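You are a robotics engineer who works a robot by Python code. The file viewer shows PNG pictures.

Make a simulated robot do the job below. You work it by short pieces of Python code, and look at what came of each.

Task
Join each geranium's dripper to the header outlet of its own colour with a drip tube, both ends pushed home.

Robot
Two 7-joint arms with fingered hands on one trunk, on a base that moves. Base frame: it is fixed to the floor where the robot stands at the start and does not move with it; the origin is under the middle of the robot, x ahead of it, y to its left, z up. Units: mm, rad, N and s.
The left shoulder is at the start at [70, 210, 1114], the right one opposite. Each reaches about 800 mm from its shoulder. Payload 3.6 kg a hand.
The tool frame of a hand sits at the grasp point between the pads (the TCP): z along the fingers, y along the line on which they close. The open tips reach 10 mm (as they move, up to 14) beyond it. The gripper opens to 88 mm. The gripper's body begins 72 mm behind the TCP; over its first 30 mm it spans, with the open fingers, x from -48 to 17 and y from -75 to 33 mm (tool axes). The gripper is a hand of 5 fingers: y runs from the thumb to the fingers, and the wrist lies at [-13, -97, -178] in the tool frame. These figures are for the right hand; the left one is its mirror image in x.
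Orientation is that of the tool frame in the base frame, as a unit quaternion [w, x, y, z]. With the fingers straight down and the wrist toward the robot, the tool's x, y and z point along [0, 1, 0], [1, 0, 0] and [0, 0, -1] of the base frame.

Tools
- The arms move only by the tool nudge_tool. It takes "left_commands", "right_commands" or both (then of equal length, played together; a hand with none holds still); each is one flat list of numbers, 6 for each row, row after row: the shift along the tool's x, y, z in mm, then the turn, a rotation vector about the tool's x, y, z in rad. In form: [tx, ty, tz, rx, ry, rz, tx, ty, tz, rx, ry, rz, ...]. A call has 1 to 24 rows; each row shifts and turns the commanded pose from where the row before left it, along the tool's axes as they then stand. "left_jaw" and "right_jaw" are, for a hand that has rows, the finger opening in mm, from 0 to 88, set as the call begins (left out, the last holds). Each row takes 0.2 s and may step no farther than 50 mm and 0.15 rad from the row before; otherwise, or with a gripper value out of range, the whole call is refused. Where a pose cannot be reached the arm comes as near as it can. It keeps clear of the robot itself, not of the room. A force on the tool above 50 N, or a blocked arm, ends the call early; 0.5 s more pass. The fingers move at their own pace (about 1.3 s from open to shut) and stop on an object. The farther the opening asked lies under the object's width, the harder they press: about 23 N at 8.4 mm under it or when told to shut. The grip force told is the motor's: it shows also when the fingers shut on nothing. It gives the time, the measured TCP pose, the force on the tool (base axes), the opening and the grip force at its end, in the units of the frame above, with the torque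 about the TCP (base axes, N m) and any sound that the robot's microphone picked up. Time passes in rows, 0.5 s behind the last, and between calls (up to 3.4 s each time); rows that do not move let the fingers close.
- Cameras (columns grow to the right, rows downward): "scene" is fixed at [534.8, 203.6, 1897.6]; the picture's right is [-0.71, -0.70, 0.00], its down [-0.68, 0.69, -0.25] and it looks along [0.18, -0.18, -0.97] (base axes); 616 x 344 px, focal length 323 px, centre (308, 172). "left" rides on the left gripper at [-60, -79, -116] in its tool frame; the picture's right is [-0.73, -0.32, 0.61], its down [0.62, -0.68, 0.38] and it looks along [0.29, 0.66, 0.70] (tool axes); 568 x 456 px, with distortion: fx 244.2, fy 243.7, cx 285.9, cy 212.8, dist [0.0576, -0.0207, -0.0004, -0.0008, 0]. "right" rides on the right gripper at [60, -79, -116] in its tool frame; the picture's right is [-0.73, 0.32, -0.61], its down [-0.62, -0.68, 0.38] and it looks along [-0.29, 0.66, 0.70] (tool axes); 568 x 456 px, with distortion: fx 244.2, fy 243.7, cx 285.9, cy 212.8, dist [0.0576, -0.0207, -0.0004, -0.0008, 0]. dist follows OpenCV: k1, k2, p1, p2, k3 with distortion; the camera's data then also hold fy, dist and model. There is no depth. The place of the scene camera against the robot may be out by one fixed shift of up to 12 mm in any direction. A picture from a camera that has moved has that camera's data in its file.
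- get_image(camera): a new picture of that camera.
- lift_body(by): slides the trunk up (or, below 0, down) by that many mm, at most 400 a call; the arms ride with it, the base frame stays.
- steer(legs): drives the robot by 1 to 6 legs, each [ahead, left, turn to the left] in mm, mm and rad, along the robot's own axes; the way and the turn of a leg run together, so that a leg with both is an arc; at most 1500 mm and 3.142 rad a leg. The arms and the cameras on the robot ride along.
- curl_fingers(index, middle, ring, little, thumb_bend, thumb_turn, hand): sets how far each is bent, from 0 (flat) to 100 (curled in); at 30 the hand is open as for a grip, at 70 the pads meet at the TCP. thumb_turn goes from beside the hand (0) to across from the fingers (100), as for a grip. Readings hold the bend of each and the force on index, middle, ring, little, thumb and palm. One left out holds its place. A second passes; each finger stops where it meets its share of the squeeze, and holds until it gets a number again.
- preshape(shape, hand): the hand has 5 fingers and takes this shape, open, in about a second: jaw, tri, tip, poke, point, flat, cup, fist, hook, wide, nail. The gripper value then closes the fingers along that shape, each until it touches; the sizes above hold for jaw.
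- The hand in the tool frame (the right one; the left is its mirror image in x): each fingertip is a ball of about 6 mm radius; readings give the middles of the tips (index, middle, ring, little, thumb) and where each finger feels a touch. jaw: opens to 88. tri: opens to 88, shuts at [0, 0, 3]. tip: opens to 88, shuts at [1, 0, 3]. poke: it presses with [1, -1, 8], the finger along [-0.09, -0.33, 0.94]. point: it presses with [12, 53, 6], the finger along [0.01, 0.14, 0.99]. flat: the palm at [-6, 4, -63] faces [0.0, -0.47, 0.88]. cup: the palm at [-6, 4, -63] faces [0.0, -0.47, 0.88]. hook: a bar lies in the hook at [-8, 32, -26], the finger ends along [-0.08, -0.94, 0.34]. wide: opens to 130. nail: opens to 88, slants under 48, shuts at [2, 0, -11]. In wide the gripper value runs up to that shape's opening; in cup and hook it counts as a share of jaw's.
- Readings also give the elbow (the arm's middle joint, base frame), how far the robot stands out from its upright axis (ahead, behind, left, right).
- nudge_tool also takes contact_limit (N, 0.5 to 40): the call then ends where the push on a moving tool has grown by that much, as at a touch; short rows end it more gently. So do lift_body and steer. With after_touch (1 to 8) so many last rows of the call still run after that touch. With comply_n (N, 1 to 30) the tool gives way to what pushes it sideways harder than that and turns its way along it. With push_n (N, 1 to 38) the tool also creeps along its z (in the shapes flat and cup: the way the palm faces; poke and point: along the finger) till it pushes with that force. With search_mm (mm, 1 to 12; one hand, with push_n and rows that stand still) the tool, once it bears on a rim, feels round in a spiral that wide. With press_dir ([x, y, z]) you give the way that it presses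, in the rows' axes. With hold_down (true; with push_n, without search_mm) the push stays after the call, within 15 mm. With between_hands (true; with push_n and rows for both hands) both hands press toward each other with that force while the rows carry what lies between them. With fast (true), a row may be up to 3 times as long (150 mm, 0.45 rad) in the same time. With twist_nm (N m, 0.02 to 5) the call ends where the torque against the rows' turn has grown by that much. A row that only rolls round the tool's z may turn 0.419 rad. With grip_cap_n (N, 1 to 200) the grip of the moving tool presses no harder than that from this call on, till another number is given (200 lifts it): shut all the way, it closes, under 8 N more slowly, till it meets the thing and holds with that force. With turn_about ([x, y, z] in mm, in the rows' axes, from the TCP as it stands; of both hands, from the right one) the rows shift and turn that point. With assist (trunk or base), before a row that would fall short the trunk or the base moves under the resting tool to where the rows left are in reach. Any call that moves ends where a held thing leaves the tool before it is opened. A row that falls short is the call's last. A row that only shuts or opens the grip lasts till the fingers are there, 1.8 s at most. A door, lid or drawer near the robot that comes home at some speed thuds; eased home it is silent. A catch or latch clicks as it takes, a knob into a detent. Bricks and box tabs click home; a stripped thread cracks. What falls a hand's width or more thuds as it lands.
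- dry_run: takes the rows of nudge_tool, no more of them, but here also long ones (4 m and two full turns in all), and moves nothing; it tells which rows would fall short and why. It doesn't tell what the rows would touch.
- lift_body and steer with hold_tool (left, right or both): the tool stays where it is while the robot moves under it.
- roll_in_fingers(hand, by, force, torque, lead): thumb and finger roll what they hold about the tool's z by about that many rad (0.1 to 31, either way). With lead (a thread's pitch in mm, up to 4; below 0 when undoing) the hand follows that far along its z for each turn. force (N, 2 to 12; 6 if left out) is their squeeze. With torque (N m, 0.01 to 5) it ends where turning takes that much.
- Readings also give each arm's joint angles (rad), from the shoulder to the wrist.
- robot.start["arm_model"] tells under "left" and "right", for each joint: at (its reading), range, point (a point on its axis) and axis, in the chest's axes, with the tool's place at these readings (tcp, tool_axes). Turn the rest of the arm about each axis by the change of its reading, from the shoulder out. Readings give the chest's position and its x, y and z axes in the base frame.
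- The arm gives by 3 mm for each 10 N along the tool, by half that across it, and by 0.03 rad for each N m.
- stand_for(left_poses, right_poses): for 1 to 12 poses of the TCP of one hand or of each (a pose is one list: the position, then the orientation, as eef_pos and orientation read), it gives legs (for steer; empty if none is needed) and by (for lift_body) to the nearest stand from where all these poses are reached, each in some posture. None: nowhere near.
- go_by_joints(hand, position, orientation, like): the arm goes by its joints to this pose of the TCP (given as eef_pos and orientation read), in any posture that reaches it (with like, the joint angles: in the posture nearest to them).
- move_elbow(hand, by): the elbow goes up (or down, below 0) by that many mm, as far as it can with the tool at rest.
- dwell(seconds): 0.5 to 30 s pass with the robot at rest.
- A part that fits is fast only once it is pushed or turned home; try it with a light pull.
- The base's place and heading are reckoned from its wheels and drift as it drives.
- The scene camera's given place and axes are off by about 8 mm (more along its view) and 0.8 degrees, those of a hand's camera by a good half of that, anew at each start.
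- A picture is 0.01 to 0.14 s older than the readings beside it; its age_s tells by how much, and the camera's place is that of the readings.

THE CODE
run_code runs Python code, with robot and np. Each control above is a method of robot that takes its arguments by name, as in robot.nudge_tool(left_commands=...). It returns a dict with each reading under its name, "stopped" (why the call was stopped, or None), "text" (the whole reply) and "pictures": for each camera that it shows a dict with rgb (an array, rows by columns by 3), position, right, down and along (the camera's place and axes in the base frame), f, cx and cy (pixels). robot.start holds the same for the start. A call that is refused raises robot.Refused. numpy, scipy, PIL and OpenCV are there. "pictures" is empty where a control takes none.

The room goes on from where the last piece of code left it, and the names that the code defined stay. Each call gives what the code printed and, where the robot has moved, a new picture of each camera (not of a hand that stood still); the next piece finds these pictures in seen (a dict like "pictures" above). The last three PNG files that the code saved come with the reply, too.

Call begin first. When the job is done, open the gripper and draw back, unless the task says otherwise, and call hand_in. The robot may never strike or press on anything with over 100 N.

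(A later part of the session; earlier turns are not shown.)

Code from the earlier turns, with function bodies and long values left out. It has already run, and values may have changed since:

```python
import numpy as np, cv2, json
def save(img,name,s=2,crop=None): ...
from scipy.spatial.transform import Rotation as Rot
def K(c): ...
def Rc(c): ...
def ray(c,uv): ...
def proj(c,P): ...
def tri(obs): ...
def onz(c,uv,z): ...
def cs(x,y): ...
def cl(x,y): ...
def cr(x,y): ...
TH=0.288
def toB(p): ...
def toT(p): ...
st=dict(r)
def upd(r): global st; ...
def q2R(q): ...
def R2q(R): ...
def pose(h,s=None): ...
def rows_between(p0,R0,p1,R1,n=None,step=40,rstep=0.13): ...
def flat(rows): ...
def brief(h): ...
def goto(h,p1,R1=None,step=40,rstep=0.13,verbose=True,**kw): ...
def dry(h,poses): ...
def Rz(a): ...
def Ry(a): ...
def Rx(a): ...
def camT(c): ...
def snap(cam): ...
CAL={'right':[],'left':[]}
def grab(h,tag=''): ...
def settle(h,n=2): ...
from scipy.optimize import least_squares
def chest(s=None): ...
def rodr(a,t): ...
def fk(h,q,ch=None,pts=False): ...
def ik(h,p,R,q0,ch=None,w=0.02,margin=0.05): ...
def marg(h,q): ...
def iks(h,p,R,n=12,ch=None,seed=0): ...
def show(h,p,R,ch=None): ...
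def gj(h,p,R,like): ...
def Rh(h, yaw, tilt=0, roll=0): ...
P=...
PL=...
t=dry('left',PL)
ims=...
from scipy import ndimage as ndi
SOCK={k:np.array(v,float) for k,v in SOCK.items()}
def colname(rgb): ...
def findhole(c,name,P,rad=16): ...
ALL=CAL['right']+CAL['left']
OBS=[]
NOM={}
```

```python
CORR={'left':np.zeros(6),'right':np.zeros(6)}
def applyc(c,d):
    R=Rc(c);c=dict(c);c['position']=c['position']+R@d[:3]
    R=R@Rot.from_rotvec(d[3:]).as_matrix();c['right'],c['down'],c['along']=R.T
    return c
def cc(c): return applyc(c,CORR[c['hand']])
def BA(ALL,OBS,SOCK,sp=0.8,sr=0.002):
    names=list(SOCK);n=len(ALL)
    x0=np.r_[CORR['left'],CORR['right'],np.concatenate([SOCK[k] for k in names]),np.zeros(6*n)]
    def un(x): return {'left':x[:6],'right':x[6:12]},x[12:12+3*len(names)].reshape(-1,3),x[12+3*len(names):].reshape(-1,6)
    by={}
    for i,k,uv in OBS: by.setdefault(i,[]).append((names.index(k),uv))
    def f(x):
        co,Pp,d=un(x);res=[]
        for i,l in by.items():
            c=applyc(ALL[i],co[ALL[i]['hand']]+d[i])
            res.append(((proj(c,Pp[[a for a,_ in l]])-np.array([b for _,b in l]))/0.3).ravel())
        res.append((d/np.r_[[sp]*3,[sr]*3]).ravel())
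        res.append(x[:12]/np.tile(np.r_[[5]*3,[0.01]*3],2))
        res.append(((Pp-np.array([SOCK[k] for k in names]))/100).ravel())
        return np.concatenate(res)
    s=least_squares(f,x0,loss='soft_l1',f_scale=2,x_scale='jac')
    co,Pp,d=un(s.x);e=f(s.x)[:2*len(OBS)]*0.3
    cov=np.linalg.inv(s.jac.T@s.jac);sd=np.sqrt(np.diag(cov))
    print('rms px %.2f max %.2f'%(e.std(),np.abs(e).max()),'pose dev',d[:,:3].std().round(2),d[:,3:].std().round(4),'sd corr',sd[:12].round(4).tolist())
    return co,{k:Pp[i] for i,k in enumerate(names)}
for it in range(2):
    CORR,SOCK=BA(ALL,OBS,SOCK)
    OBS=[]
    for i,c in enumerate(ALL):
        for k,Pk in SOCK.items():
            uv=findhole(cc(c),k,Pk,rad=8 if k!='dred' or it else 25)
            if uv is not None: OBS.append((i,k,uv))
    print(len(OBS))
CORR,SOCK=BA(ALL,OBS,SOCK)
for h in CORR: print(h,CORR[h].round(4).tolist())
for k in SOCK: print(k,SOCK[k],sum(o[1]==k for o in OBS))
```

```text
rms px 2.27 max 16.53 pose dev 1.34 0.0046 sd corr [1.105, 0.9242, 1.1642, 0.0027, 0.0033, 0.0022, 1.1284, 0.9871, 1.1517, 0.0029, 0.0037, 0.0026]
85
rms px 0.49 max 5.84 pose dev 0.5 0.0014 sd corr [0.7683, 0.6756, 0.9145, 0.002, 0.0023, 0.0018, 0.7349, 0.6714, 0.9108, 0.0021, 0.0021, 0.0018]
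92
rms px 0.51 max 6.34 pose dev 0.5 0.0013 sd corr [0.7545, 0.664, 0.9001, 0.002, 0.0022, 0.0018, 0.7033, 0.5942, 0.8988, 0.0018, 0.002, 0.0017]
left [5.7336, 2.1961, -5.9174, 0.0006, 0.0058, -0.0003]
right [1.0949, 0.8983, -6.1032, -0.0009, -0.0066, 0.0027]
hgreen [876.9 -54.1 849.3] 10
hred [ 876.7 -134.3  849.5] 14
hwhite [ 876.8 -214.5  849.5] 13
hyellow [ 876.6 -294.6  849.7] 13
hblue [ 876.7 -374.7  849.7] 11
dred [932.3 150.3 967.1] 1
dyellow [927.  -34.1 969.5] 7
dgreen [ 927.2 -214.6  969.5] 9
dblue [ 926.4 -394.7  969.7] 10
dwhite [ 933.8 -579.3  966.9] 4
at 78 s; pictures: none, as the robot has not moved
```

```python
SOCK['dwhite']=np.array([926.5,-574.8,969.8]);SOCK['dred']=np.array([927.3,146,969.3])
OBS=[]
for i,c in enumerate(ALL):
    for k,Pk in SOCK.items():
        uv=findhole(cc(c),k,Pk,rad=5)
        if uv is not None: OBS.append((i,k,uv))
CORR,SOCK=BA(ALL,OBS,SOCK)
for h in CORR: print(h,CORR[h].round(4).tolist())
for k in SOCK: print(k,SOCK[k],sum(o[1]==k for o in OBS))
def rect(c,center,ex,ey,half,s=8,hy=None):
    # orthographic resample of picture c on the plane through center spanned by ex (right), ey (up)
    hy=hy or half
    gx,gy=np.meshgrid(np.arange(-half*s,half*s+1)/s,-np.arange(-hy*s,hy*s+1)/s)
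    Pn=np.array(center,float)+gx.reshape(-1,1)*np.array(ex,float)+gy.reshape(-1,1)*np.array(ey,float)
    uv=fproj(c,Pn).reshape(gx.shape+(2,)).astype(np.float32)
    return cv2.remap(np.ascontiguousarray(c['rgb']),uv[...,0],uv[...,1],cv2.INTER_CUBIC)
def fproj(c,Pn):
    q=(np.atleast_2d(Pn)-c['position'])@Rc(c);z=np.where(q[:,2]>1,q[:,2],np.nan);x=q[:,0]/z;y=q[:,1]/z
    k1,k2,p1,p2,_=c.get('dist',np.zeros(5));r2=x*x+y*y;r2=np.where(r2<3,r2,np.nan);f=1+k1*r2+k2*r2*r2
    xd=x*f+2*p1*x*y+p2*(r2+2*x*x);yd=y*f+p1*(r2+2*y*y)+2*p2*x*y
    return np.nan_to_num(np.c_[c['f']*xd+c['cx'],c.get('fy',c['f'])*yd+c['cy']],nan=-100)
def brass(c,minpx=12):
    im=c['rgb'].astype(float);r,g,b=im[...,0],im[...,1],im[...,2]
    m=(r>90)&(g>0.62*r)&(g<0.95*r)&(b<0.56*r)&(b<0.68*g)
    m=ndi.binary_closing(m,iterations=1);lab,n=ndi.label(m)
    return [(np.array(ndi.center_of_mass(lab==i)[::-1]),int((lab==i).sum())) for i in range(1,n+1) if (lab==i).sum()>=minpx]
# plug B right end, several views
def c15(x,y): return ((x+.5)/1.5-.5,(y+.5)/1.5-.5)
o=[(cc(CAL['right'][0]),(446/2-.25,590/2-.25)),(cc(CAL['right'][1]),(524/2-.25,652/2-.25)),(cc(CAL['right'][7]),c15(1424-852,1163-684)),(cc(CAL['right'][8]),c15(509,484)),(cc(CAL['right'][9]),c15(1360-852,556)),(cc(CAL['left'][2]),c15(740,981-684)),(cc(CAL['left'][3]),c15(1544-852,940-684))]
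pB,e=tri(o);print(pB,e)
ims=[rect(c,pB,[0,-1,0],[1,0,0],30,s=8,hy=20) for c,_ in o[:6]]
save(np.vstack([np.hstack(ims[:3]),np.hstack(ims[3:])]),'a.png',1)
```

```text
rms px 0.05 max 0.23 pose dev 0.41 0.0006 sd corr [0.7465, 0.6465, 0.8864, 0.0018, 0.0021, 0.0017, 0.6924, 0.5774, 0.8868, 0.0017, 0.0019, 0.0017]
left [6.3303, 1.6846, -5.5312, -0.0013, 0.0036, -0.0009]
right [-0.1666, 1.4673, -6.1304, 0.0011, -0.0022, 0.0032]
hgreen [877.3 -54.  848.8] 10
hred [ 877.3 -134.2  849. ] 14
hwhite [ 877.3 -214.4  849.1] 13
hyellow [ 877.3 -294.6  849.2] 13
hblue [ 877.3 -374.7  849.3] 11
dred [926.9 146.7 969.5] 1
dyellow [927.1 -33.9 969.3] 7
dgreen [ 927.4 -214.4  969.3] 9
dblue [ 927.1 -394.7  969.6] 10
dwhite [ 927.4 -574.8  969.6] 3
[ 768.  -424.   807.9] [0.7, 0.1, 1.3, 0.5, 0.2, 2.0, 0.1]
at 78 s; pictures: a.png
```

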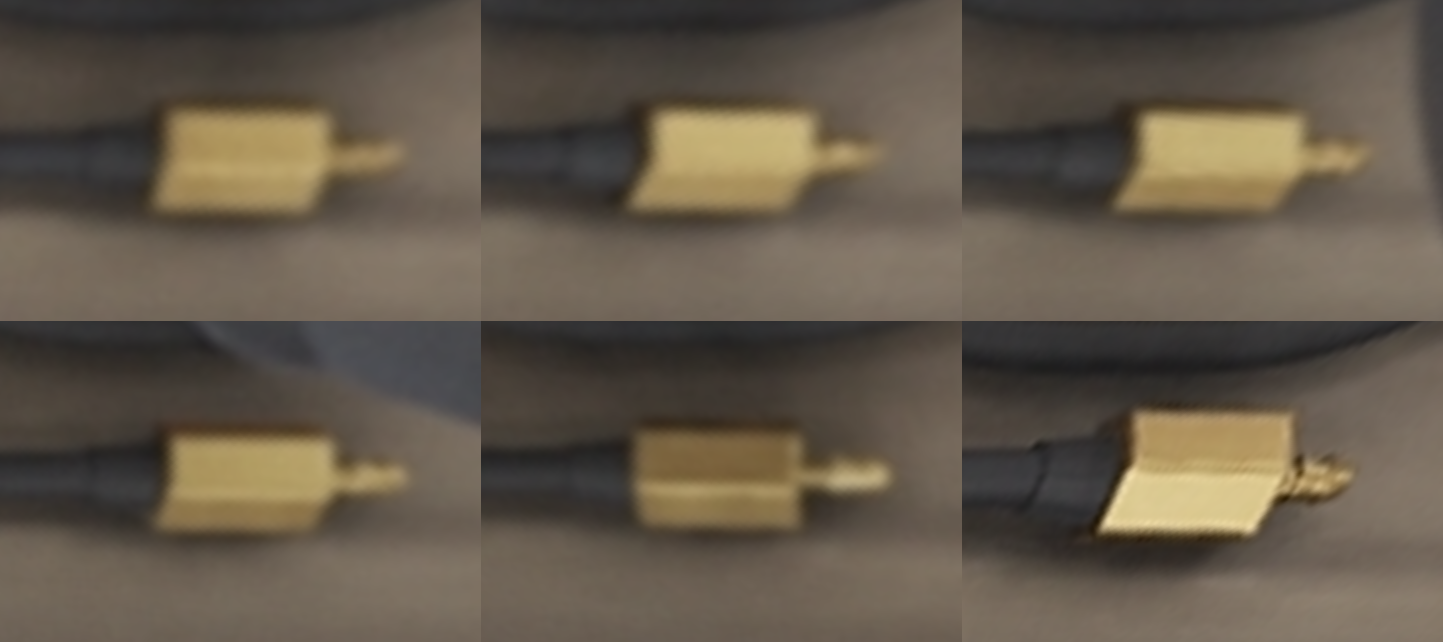

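```python
ZT=801.5
def topview(c,cn=700,cu=-200,hu=500,hn=200,s=1.5,z=805):
    im=rect(c,[cn,cu,z],[0,-1,0],[1,0,0],hu,s=s,hy=hn).copy()
    for u in range(int(np.ceil((cu-hu)/100))*100,int(cu+hu)+1,100):
        x=int((cu+hu-u)*s);cv2.line(im,(x,0),(x,8),(255,255,0),1);cv2.putText(im,str(u),(x-15,20),0,0.4,(255,255,0),1)
    for n in range(int(np.ceil((cn-hn)/50))*50,int(cn+hn)+1,50):
        y=int((cn+hn-n)*s);cv2.line(im,(0,y),(8,y),(255,255,0),1);cv2.putText(im,str(n),(10,y+4),0,0.4,(255,255,0),1)
    return im
save(topview(cc(CAL['left'][0]),720,50,250,150,3),'a.png',1)
save(topview(cc(grab('right')),700,-450,250,180,3),'b.png',1)
Sc=camT(robot.get_image(camera='scene')['pictures']['scene'])
save(topview(Sc,720,-200,560,260,1.4),'c.png',1)
print('rim',tri([(cc(CAL['right'][8]),c15(576,98)),(cc(CAL['right'][9]),c15(1449-852,102)),(cc(CAL['left'][3]),c15(1486-852,698-684))]))
```

```text
rim (array([ 925.2, -690.5,  921.8]), [1.0, 1.1, 1.1])
at 78 s; pictures: a.png, b.png, c.png
```

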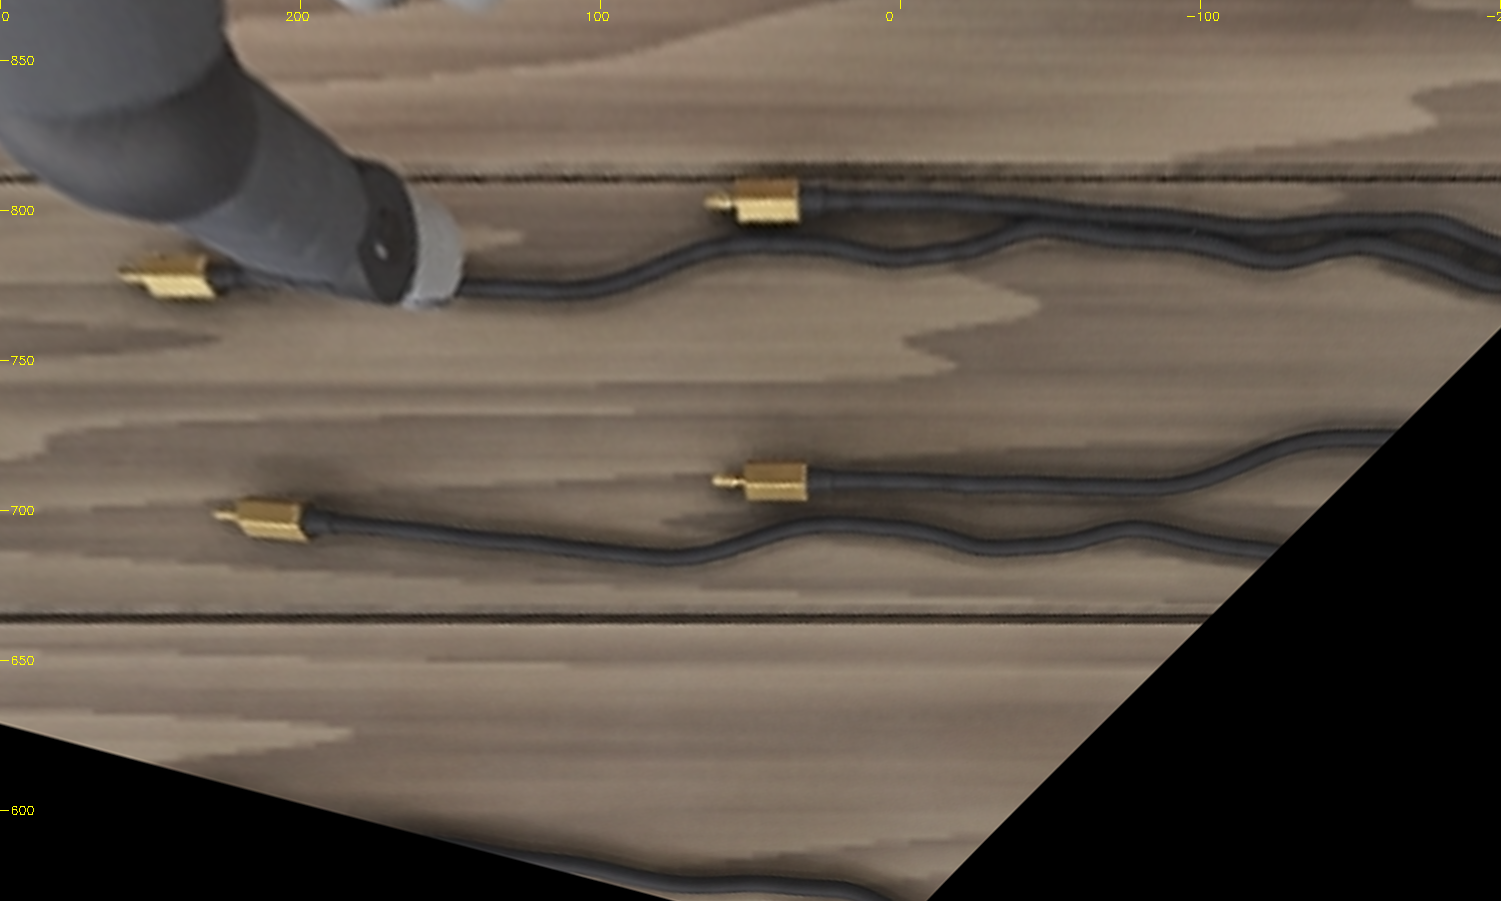

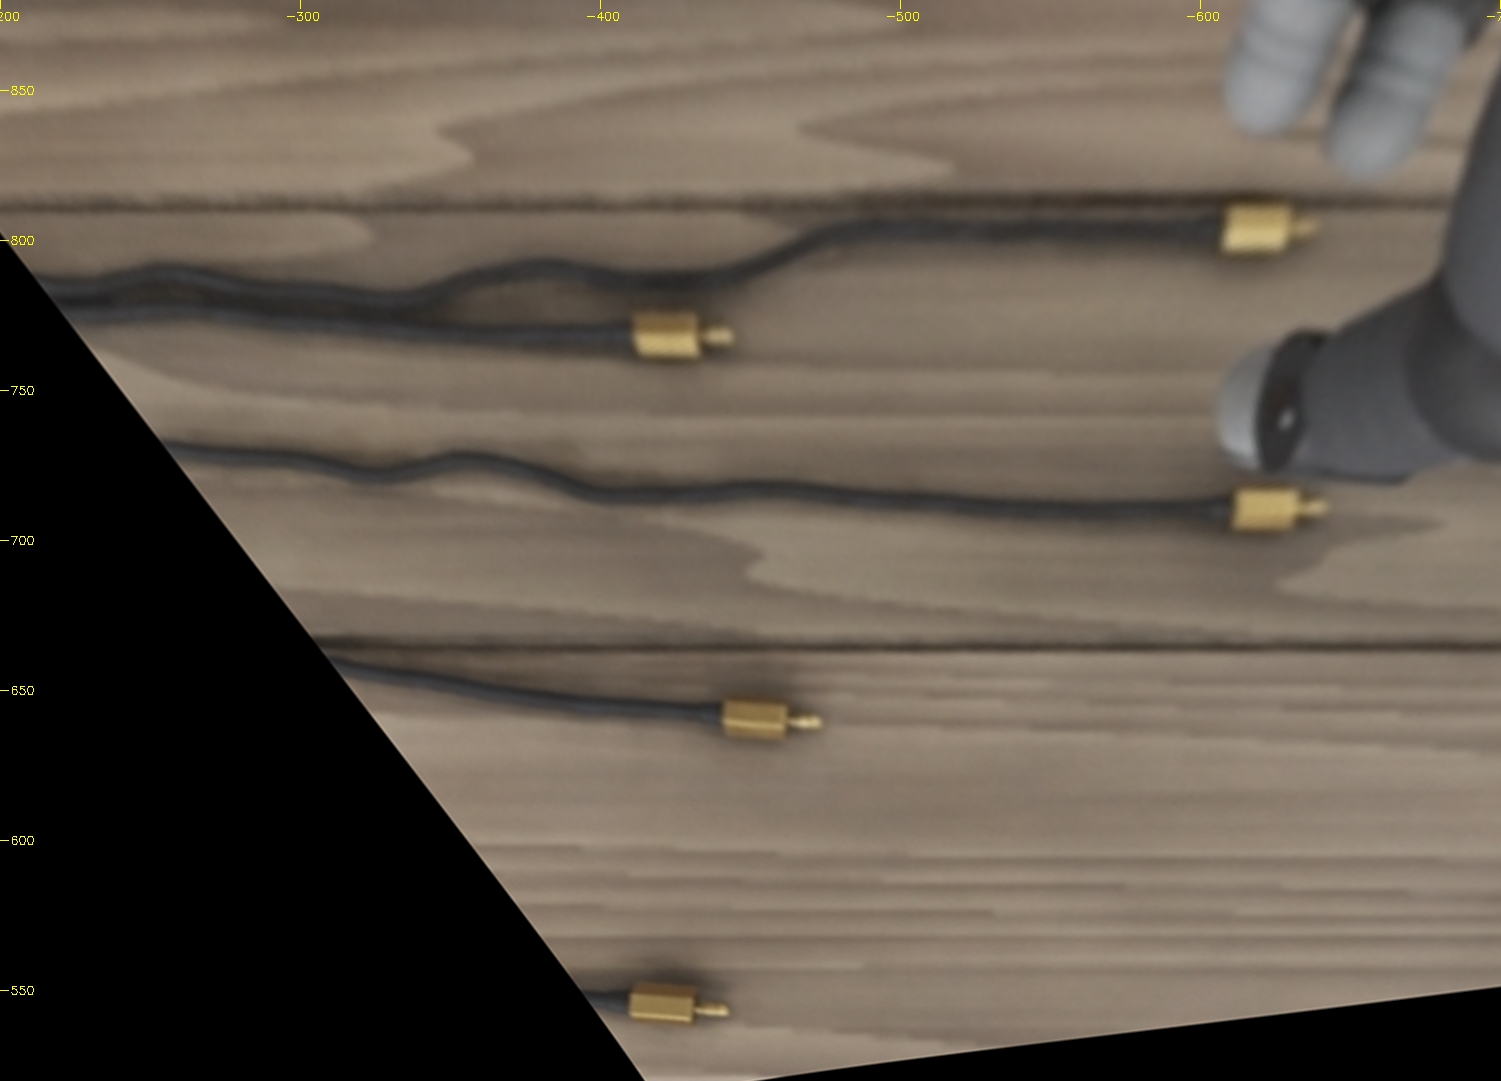

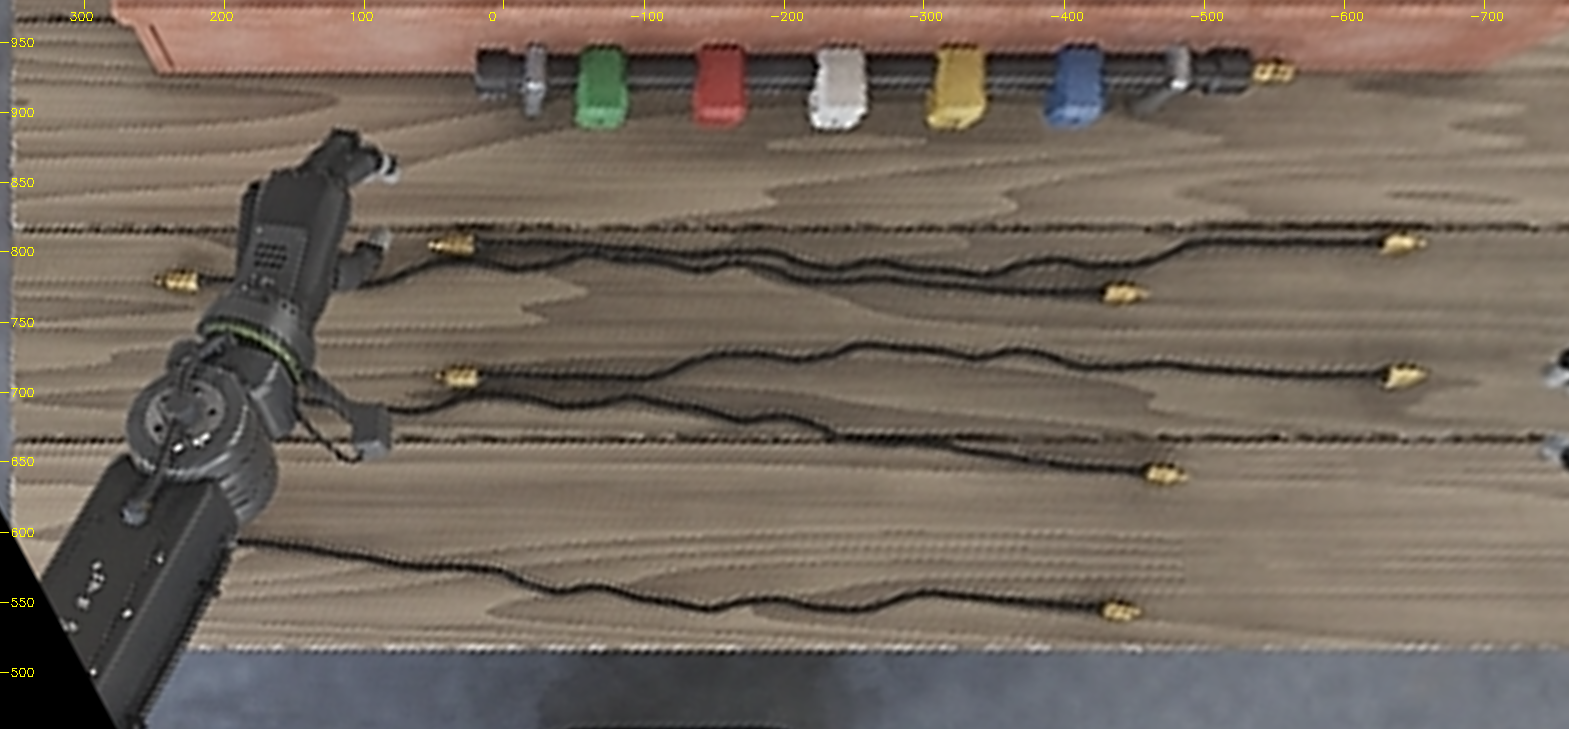

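```python
def chest_at(n,u,z,hd=0): return np.array([n+3,u,z],float),Rz(hd)
QR=np.array([1.4,0.5,-1.6,1.5,0.6,-1.1,1.5])
def evalstand(h,ch,poses):
    q=QR.copy();out=[]
    for p,R in poses:
        q,e,er,Pp=ik(h,np.array(p,float),R,q,ch)
        out.append('%5.2f'%marg(h,q) if e<1.5 and er<0.01 else '  -- ')
    return ' '.join(out)
poses=[([779,236,810],Rh('right',90,30)),([803,40,810],Rh('right',90,30)),([697,206,810],Rh('right',90,30)),([780,0,900],Rh('right',45,30)),
       ([865,-54,849],Rh('right',0,30,10)),([865,-134,849],Rh('right',0,30,10)),([865,-214,849],Rh('right',0,30,10)),([865,-375,849],Rh('right',0,30,10))]
for z in [1110,1190]:
  for u in [100,200,300]:
    print(z,u,evalstand('right',chest_at(245,u,z),poses))
```

```text
1110 100  0.43  0.61  0.28  0.12   --   0.05  0.13  0.27
1110 200  0.48  0.72  0.36  0.15  0.06  0.14  0.20  0.42
1110 300  0.58  0.78  0.31  0.30  0.15  0.22  0.33   -- 
1190 100  0.53  0.70  0.35  0.05   --   0.05  0.14  0.34
1190 200  0.57  0.81  0.45  0.15  0.07  0.16  0.25  0.52
1190 300  0.67  0.84  0.49  0.37  0.18  0.28  0.41   --
at 78 s; pictures: none, as the robot has not moved
```

```python
def robT():
    x,y,hd=st['robot x, y, heading'];p=toT([x,y,0]);return p[0],p[1],hd-TH
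def park(h,z=1040,**kw):
    n,u,hd=robT();s=1 if h=='left' else -1
    return goto(h,np.array([n,u,z])+Rz(np.degrees(hd))@[490,s*230,0],Rz(np.degrees(hd))@Rh(h,85,20,-10),**kw)
def drive(n,u,hd=0,**kw):
    n0,u0,h0=robT();d=Rz(-np.degrees(h0))@np.array([n-n0,u-u0,0])
    r=upd(robot.steer(legs=[[float(d[0]),float(d[1]),float(np.radians(hd)-h0)]],**kw));print('robot',np.round(robT(),3).tolist(),r['stopped']);return r
park('left');park('right')
for h in ['left','right']: upd(robot.preshape(shape='tip',hand=h))
upd(robot.nudge_tool(right_commands=[0]*6,right_jaw=28,left_commands=[0]*6,left_jaw=28))
drive(200,280);drive(238,280)
print(st['text'])
```

```text
left t=79 pos [ 656.8   11.1 1041.6] F [-0.9  0.3  0.3] open 24.6 grip 0.2 stop None
   err [ 0.8 -2.3  1.6] rot 0.005
right t=80 pos [ 656.8 -447.7 1040.4] F [-0.6 -0.   0.7] open 24.7 grip 0.1 stop None
   err [ 0.8 -1.1  0.4] rot 0.003
robot [198.64, 278.343, 0.009] None
robot [238.807, 279.794, 0.002] None
time: 89.4
left_eef_pos: [554.5, 691.3, 1041.7]
left_orientation: [0.192, 0.565, 0.802, -0.026]
left_contact_force: [-0.3, 0.5, 0.0]
left_moment: [0.0, 0.02, -0.03]
left_opening: 27.7
left_finger_force: 0.0
left_shape: tip
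left_bend: [57.0, 93.0, 95.0, 96.0, 57.0, 100.0]
left_finger forces: [0.0, 0.0, 0.1, 0.1, 0.0, 0.0]
left_fingertips: [[0.3, 19.9, 2.3], [7.7, -3.1, -39.3], [21.5, -5.4, -46.7], [30.6, -7.0, -52.0], [0.0, -20.6, 2.2]]
left_joint angles: [2.028, 1.325, -2.128, 2.293, 0.848, -0.794, 1.468]
left_elbow: [166.0, 863.2, 1230.1]
right_eef_pos: [682.2, 252.5, 1040.7]
right_orientation: [-0.078, 0.61, 0.768, 0.178]
right_contact_force: [0.0, -0.3, -0.5]
right_moment: [0.02, 0.0, 0.01]
right_opening: 26.3
right_finger_force: 0.1
right_shape: tip
right_bend: [57.0, 93.0, 95.0, 96.0, 58.0, 100.0]
right_finger forces: [0.0, 0.1, 0.1, 0.0, 0.0, 0.0]
right_fingertips: [[0.4, 20.3, 2.5], [-7.3, -2.9, -38.2], [-21.2, -5.9, -45.7], [-30.1, -7.0, -51.9], [0.5, -20.8, 3.5]]
right_joint angles: [1.625, 1.391, -1.691, 2.3, 0.869, -0.853, 1.365]
right_elbow: [442.8, -105.3, 1203.2]
trunk travel left (down, up): [-736.0, 204.0]
robot x, y, heading: [149.5, 336.1, 0.29]
stands out: [525.0, 267.0, 572.0, 573.0]
chest position: [151.0, 337.2, 1200.2]
chest axes: [[0.9584, 0.2855, -0.0008], [-0.2855, 0.9584, 0.0], [0.0008, 0.0002, 1.0]]
at 89 s; pictures: scene, right, left
```

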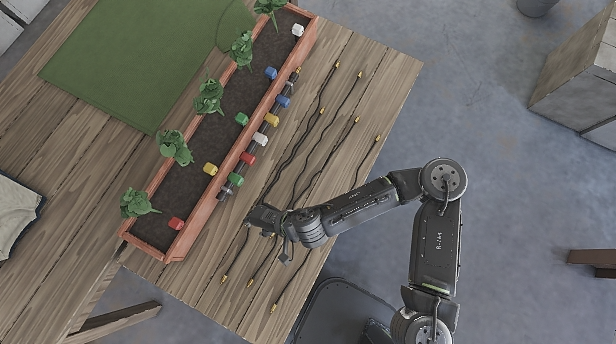

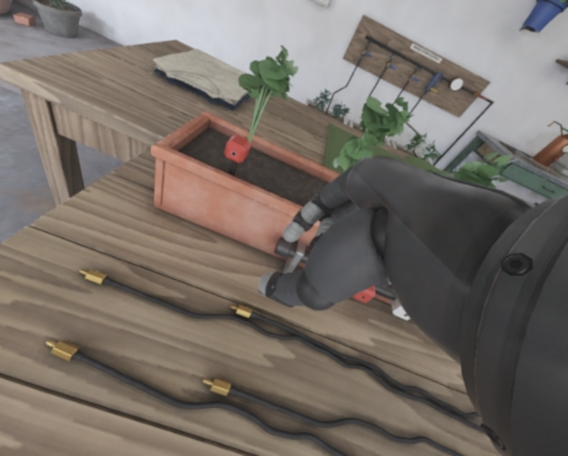

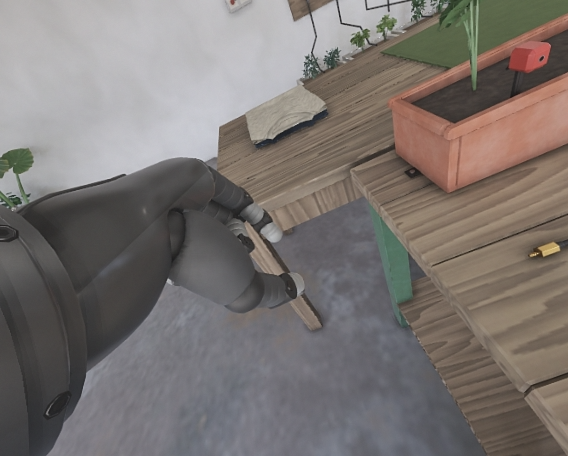

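```python
SOCK0={k:v.copy() for k,v in SOCK.items()}
DR=np.zeros(4)  # dn,du,dz,dyaw about header middle
C0=np.array([877.3,-214.4,849])
def xf(P,d=None):
    d=DR if d is None else d
    return (np.array(P,float)-C0)@Rz(np.degrees(d[3])).T+C0+d[:3]
def reloc(cams,rad=18,skip=()):
    global DR,SOCK
    for rd in [rad,5]:
        ob=[]
        for i,c in enumerate(cams):
            for k in SOCK0:
                if k in skip: continue
                uv=findhole(cc(c),k,xf(SOCK0[k]),rad=rd)
                if uv is not None: ob.append((i,k,uv))
        def f(x):
            d=x[4:].reshape(-1,6);cs_=[applyc(cc(c),d[i]) for i,c in enumerate(cams)]
            return np.concatenate([(fproj(cs_[i],xf(SOCK0[k],x[:4]))[0]-uv)/0.2 for i,k,uv in ob]+[(d/np.r_[[0.6]*3,[0.0015]*3]).ravel(),(x[:4]-np.r_[DR[:2],0,DR[3]])/[30,30,2,0.03]])
        s=least_squares(f,np.r_[DR,np.zeros(6*len(cams))],loss='soft_l1',x_scale='jac');DR=s.x[:4]
    SOCK={k:xf(v) for k,v in SOCK0.items()}
    print('reloc',DR[:3],'yaw deg %.2f'%np.degrees(DR[3]),[(i,k) for i,k,_ in ob],'max px %.2f'%(np.abs(s.fun[:2*len(ob)]).max()*.2))
def look(h,p,R):
    goto(h,p,R,verbose=False);settle(h);return grab(h)
cams=[look('right',[780,-100,920],Rh('right',60,35,0)),look('right',[770,0,930],Rh('right',30,40,0))]
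reloc(cams)
save(np.hstack([c['rgb'] for c in cams]),'a.png',1.4)
```

```text
reloc [ 0.4 -8.8 -0.6] yaw deg 0.05 [(0, 'hgreen'), (0, 'dyellow'), (0, 'dgreen'), (0, 'dblue'), (1, 'hgreen'), (1, 'hred'), (1, 'dyellow')] max px 0.09
at 94 s; pictures: scene, right, a.png
```

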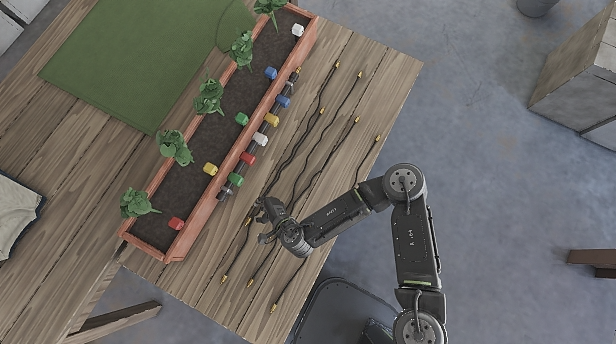

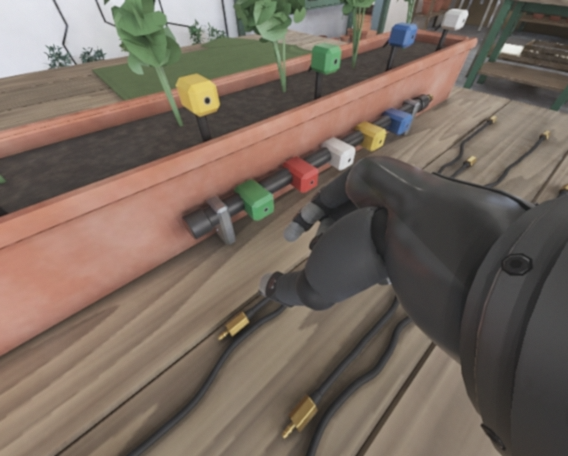

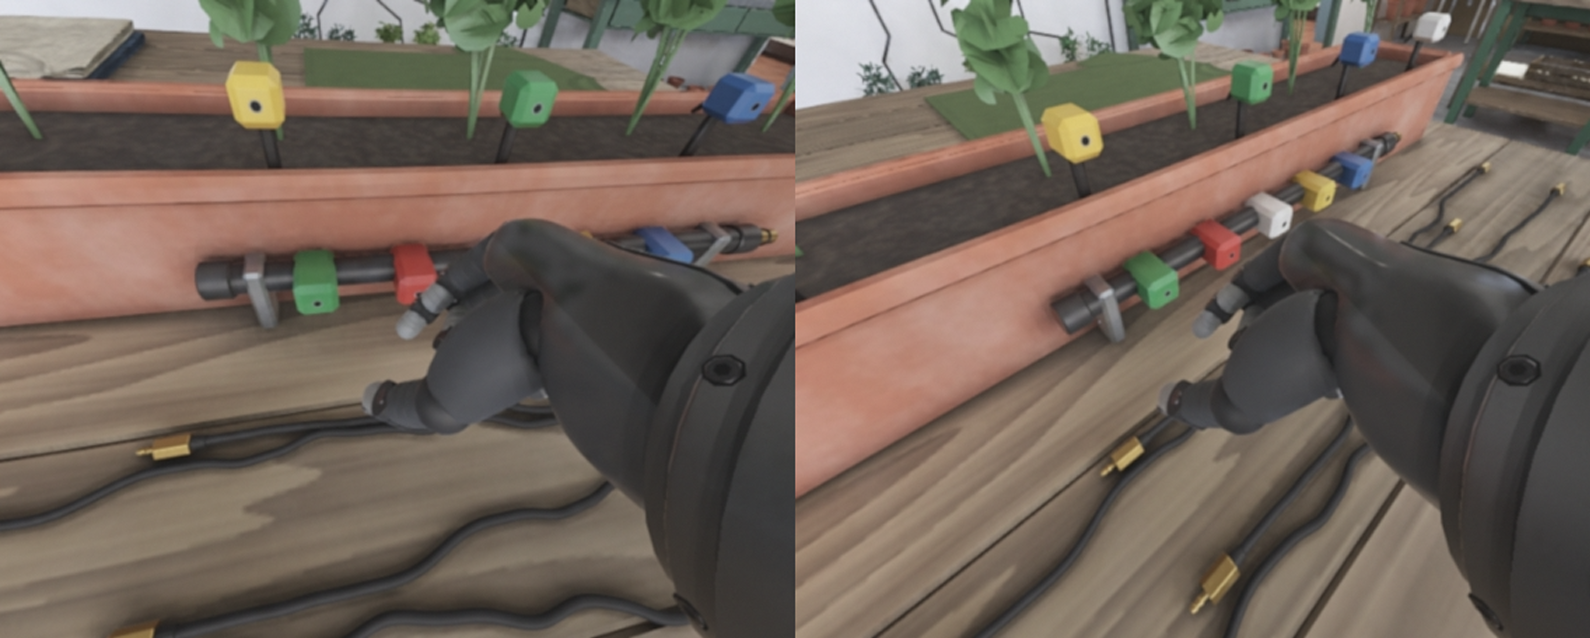

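```python
from scipy.optimize import minimize
def frame(d):
    d=d/np.linalg.norm(d);a=np.cross([0,0,1.],d)
    if np.linalg.norm(a)<0.2: a=np.cross([1.,0,0],d)
    a/=np.linalg.norm(a);return d,a,np.cross(d,a)
def plugpts(p,d,rb=6.45):
    d,a,b=frame(d);an=np.linspace(0,2*np.pi,16,endpoint=False);ring=np.cos(an)[:,None]*a+np.sin(an)[:,None]*b
    body=np.r_[p-10*d+rb*ring,p+10*d+rb*ring]
    pin=np.r_[p+10*d+2*ring,p+18*d+2*ring,p+20*d+1.3*ring]
    return body,pin
def brassmap(c):
    im=c['rgb'].astype(float);r,g,b=im[...,0],im[...,1],im[...,2]
    m=np.clip((g-b-28)/26,0,1)*(r>=g-5)
    return m
def render(c,p,d,box,ss=4):
    x0,y0,x1,y1=box;im=np.zeros(((y1-y0)*ss,(x1-x0)*ss),np.uint8)
    for Pn in plugpts(p,d):
        uv=(fproj(c,Pn)-[x0,y0]+0.5)*ss-0.5
        hull=cv2.convexHull((uv*16).astype(np.int32));cv2.fillConvexPoly(im,hull,255,cv2.LINE_8,4)
    im=cv2.resize(im,(x1-x0,y1-y0),interpolation=cv2.INTER_AREA).astype(np.float32)/255
    return cv2.GaussianBlur(im,(0,0),0.8)
def boxof(c,p,mm=34):
    uv=fproj(c,p)[0];w=int(mm*244/((p-c['position'])@Rc(c))[2]*1.15);H,W=c['rgb'].shape[:2]
    return max(0,int(uv[0])-w),max(0,int(uv[1])-w),min(W,int(uv[0])+w),min(H,int(uv[1])+w)
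def overlay(c,p,d,size=480):
    box=boxof(c,p);x0,y0,x1,y1=box;s=size/max(x1-x0,y1-y0)
    im=cv2.resize(np.ascontiguousarray(c['rgb'][y0:y1,x0:x1]),None,fx=s,fy=s,interpolation=cv2.INTER_CUBIC)
    for Pn in plugpts(p,d):
        uv=(fproj(c,Pn)-[x0,y0]+0.5)*s-0.5
        cv2.polylines(im,[cv2.convexHull(uv.astype(np.int32))],True,(0,255,255),1)
    out=np.zeros((size+2,size+2,3),np.uint8);out[:im.shape[0],:im.shape[1]]=im;return out
def hd2d(hd,pitch=0): return np.array([np.cos(np.radians(hd))*np.cos(np.radians(pitch)),np.sin(np.radians(hd))*np.cos(np.radians(pitch)),np.sin(np.radians(pitch))])
def fit_table(cams,p0,hd0,freez=False,save_as='fit.png'):
    cams=[cc(c) for c in cams];p0=np.array(p0,float)
    # coarse: centroid
    c=cams[0];box=boxof(c,p0,26);m=brassmap(c)[box[1]:box[3],box[0]:box[2]];cy,cx=ndi.center_of_mass(m>0.7)
    p0=onz(c,(cx+box[0],cy+box[1]),p0[2])-1.5*hd2d(hd0)
    boxes=[boxof(c,p0,26) for c in cams];ms=[brassmap(c)[b[1]:b[3],b[0]:b[2]] for c,b in zip(cams,boxes)]
    def un(x): return p0+[x[0],x[1],x[3] if freez else 0],hd2d(hd0+x[2]*3)
    def f(x):
        p,d=un(x);return sum(((render(c,p,d,b)-m)**2).sum() for c,b,m in zip(cams,boxes,ms))
    n=4 if freez else 3;x=np.zeros(n)
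    for sc in [2,0.7]: x=minimize(f,x,method='Nelder-Mead',options=dict(initial_simplex=np.r_[[x],x+np.eye(n)*sc],xatol=0.02,fatol=0.05)).x
    p,d=un(x);hd=hd0+x[2]*3
    print('plug',p,'heading %.1f'%hd,'cost %.1f'%f(x))
    if save_as: save(np.hstack([overlay(c,p,d) for c in cams]),save_as,1)
    return p,hd
c1=look('right',[760,150,880],Rh('right',90,30));c2=look('right',[800,205,860],Rh('right',90,30))
pp,hd=fit_table([c1,c2],[779,231,807.3],90,freez=True)
```

```text
plug [789.3 237.3 775.7] heading 86.6 cost 221.8
at 98 s; pictures: scene, right, fit.png
```

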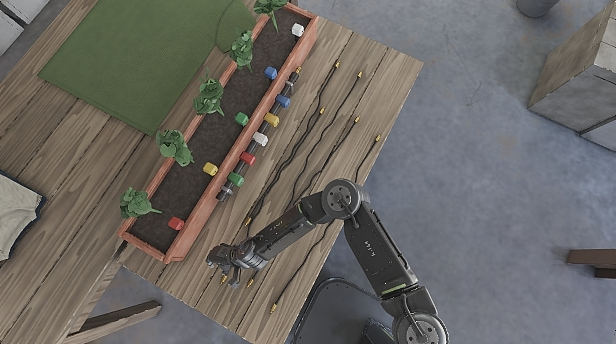

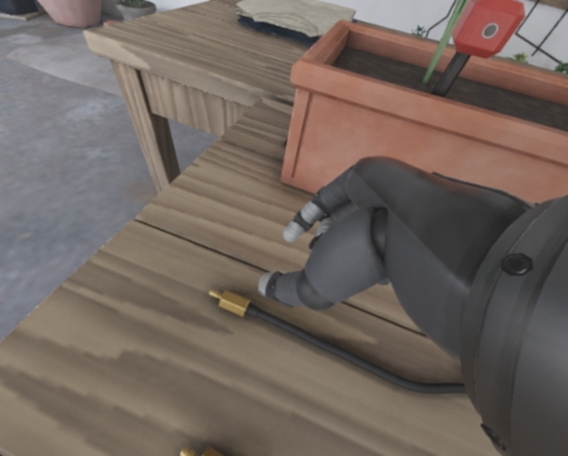

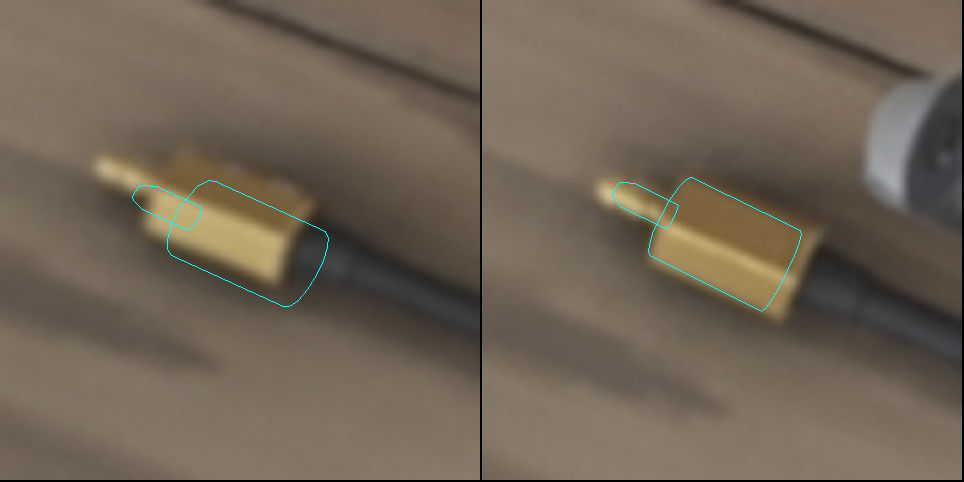

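```python
def brassmap(c):
    im=c['rgb'].astype(float);r,g,b=im[...,0],im[...,1],im[...,2]
    v=(g-b)/(g+12)
    return np.clip((v-0.175)/0.12,0,1)*(r>=g-5)
pp,hd=fit_table([c1,c2],[779,231,807.3],90,freez=True)
b=boxof(cc(c2),pp);im=c2['rgb'].astype(float);v=((im[...,1]-im[...,2])/(im[...,1]+12))[b[1]:b[3],b[0]:b[2]]
cl_=CAL['left'][2];b2=boxof(cc(cl_),pB);im=cl_['rgb'].astype(float);v2=((im[...,1]-im[...,2])/(im[...,1]+12))[b2[1]:b2[3],b2[0]:b2[2]]
print(np.percentile(v,[10,50,80,90,95,99]).round(2).tolist(),np.percentile(v2,[10,50,80,90,95,99]).round(2).tolist())
save(np.hstack([cv2.resize((brassmap(c)[q[1]:q[3],q[0]:q[2]]*255).astype(np.uint8),(400,400)) for c,q in [(c2,b),(cl_,b2)]]),'m.png',1)
```

```text
plug [782.2 232.8 797.3] heading 87.8 cost 40.1
[0.08, 0.12, 0.13, 0.14, 0.27, 0.34] [0.02, 0.11, 0.12, 0.13, 0.26, 0.33]
at 98 s; pictures: fit.png, m.png
```

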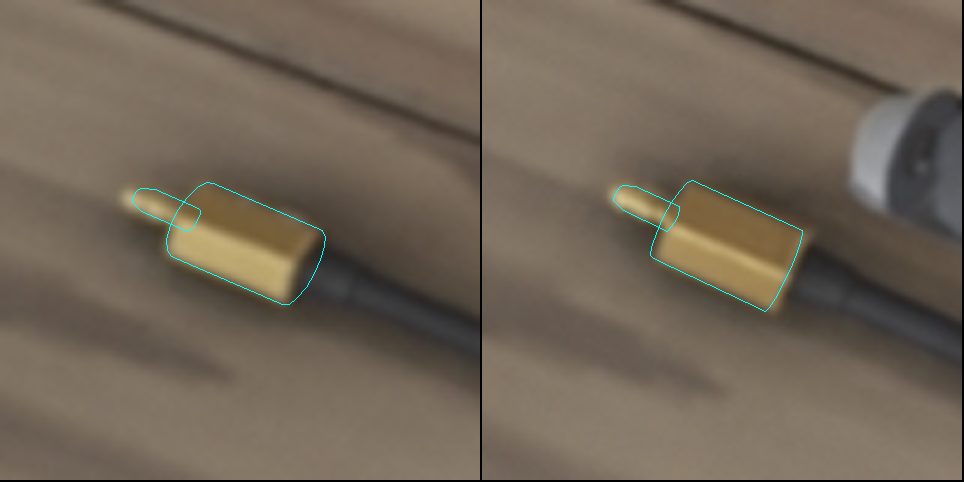

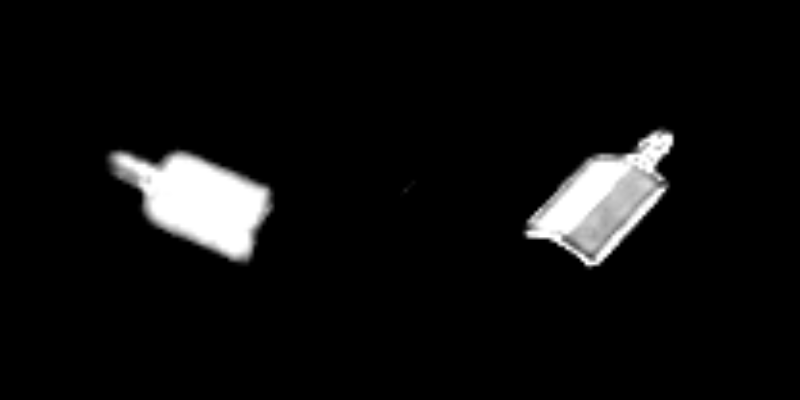

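```python
def brassmap(c):
    im=c['rgb'].astype(float);r,g,b=im[...,0],im[...,1],im[...,2]
    v=(g-b)/(g+12)
    return np.clip((v-0.15)/0.14,0,1)*(r>=g-5)
DIM=dict(rb=6.45,hl=10,pl=10.5,rp=2.0)
AN=np.linspace(0,2*np.pi,16,endpoint=False)
def plugpts(p,d,sleeve=False):
    d,a,b=frame(d);ring=np.cos(AN)[:,None]*a+np.sin(AN)[:,None]*b
    rb,hl,pl,rp=DIM['rb'],DIM['hl'],DIM['pl'],DIM['rp']
    body=np.r_[p-hl*d+rb*ring,p+hl*d+rb*ring]
    pin=np.r_[p+hl*d+rp*ring,p+(hl+pl-2)*d+rp*ring,p+(hl+pl)*d+0.65*rp*ring]
    if sleeve: return body,pin,np.r_[p-hl*d+4.8*ring,p-(hl+9)*d+3.8*ring]
    return body,pin
def render(c,p,d,box,ss=4):
    x0,y0,x1,y1=box;im=np.zeros(((y1-y0)*ss,(x1-x0)*ss),np.uint8)
    for Pn,col in zip(plugpts(p,d,True),[255,255,0]):
        if col==0 and (c['position']-(p-10*d))@d>0: continue
        uv=(fproj(c,Pn)-[x0,y0]+0.5)*ss-0.5
        hull=cv2.convexHull((uv*16).astype(np.int32));cv2.fillConvexPoly(im,hull,col,cv2.LINE_8,4)
    im=cv2.resize(im,(x1-x0,y1-y0),interpolation=cv2.INTER_AREA).astype(np.float32)/255
    return cv2.GaussianBlur(im,(0,0),0.8)
cams_=[c for c,_ in o];boxes=[boxof(c,pB,28) for c in cams_];ms=[brassmap(c)[b[1]:b[3],b[0]:b[2]] for c,b in zip(cams_,boxes)]
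def f(x):
    DIM.update(rb=6.45+x[4]*.3,hl=10+x[5]*.3,pl=10.5+x[6]*.5,rp=2+x[7]*.2)
    return sum(((render(c,pB+x[:3],hd2d(-90+3*x[3]),b)-m)**2).sum() for c,b,m in zip(cams_,boxes,ms))
x=np.zeros(8)
for sc in [1,0.7]: x=minimize(f,x,method='Nelder-Mead',options=dict(initial_simplex=np.r_[[x],x+np.eye(8)*sc],xatol=0.02,fatol=0.05)).x
print(f(x),pB+x[:3],DIM)
save(np.hstack([overlay(c,pB+x[:3],hd2d(-90+3*x[3]),260) for c in cams_]),'m.png',1)
pp,hd=fit_table([c1,c2],[779,231,807.3],90,freez=True)
pp,hd=fit_table([c1,c2],[779,231,807.3],90)
```

```text
157.79864091988475 [ 768.9 -423.3  806.8] {'rb': np.float64(6.457950965607563), 'hl': np.float64(9.901683872551539), 'pl': np.float64(9.880199383954091), 'rp': np.float64(2.319786758784719)}
plug [781.6 231.5 798.9] heading 88.9 cost 37.3
plug [778.6 229.5 807.3] heading 88.0 cost 76.1
at 98 s; pictures: m.png, fit.png
```

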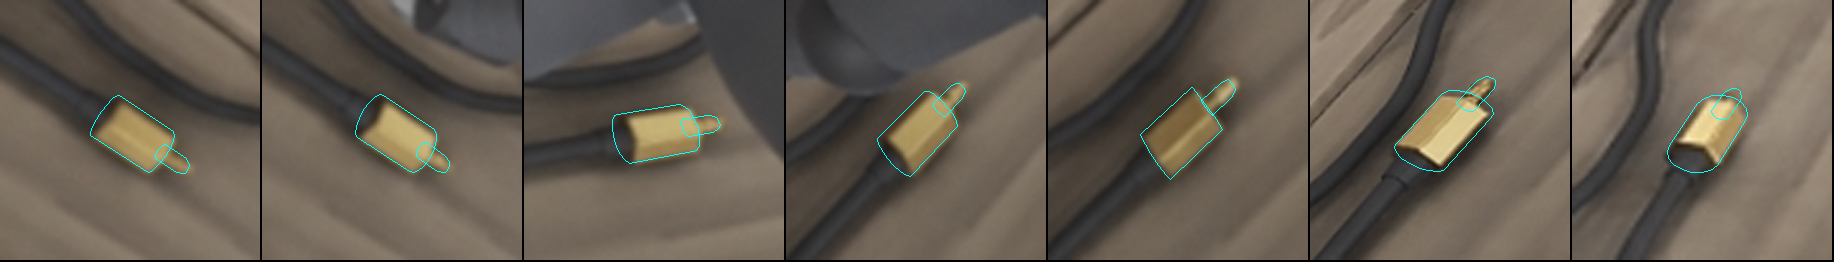

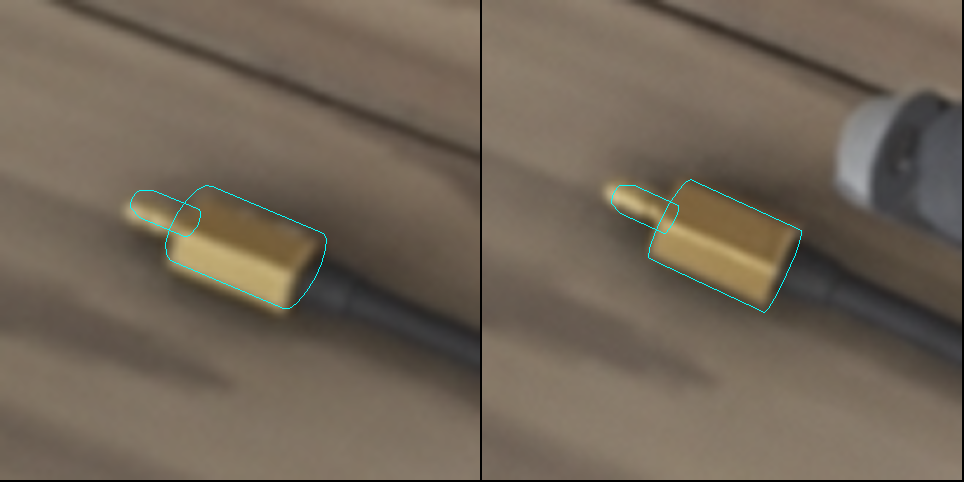

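```python
DIM.update(rb=6.45,hl=10,pl=10.2,rp=2.25)
TIPC=np.array([0,0,2.7])
def fine(h,p,R,tol=0.7,n=3):
    for i in range(n):
        goto(h,p,R,verbose=False)
        a,B=pose(h)
        if np.linalg.norm(a-p)<tol*1.5 and np.linalg.norm(Rot.from_matrix(B.T@R).as_rotvec())<0.008: break
def rel(h,dv,n=None,step=10,still=0,**kw):
    p,R=pose(h);dv=np.array(dv,float)
    n=n or max(1,int(np.ceil(np.linalg.norm(dv)/step)))
    r=upd(robot.nudge_tool(**{h+'_commands':flat([list(R.T@dv/n)+[0,0,0]]*n+[[0]*6]*still)},**kw));brief(h);return r
Rg=Rh('right',hd,30)
g=pp-2*hd2d(hd)-Rg@TIPC
fine('right',g+[0,0,18],Rg);settle('right');c3=grab('right')
pp,hd=fit_table([c3],[779,230,806.5],hd)
print(pose('right')[0],g)
```

```text
plug [779.9 230.6 806.5] heading 93.9 cost 112.0
[778.7 225.9 826.9] [778.5 226.1 809.6]
at 100 s; pictures: scene, right, fit.png
```

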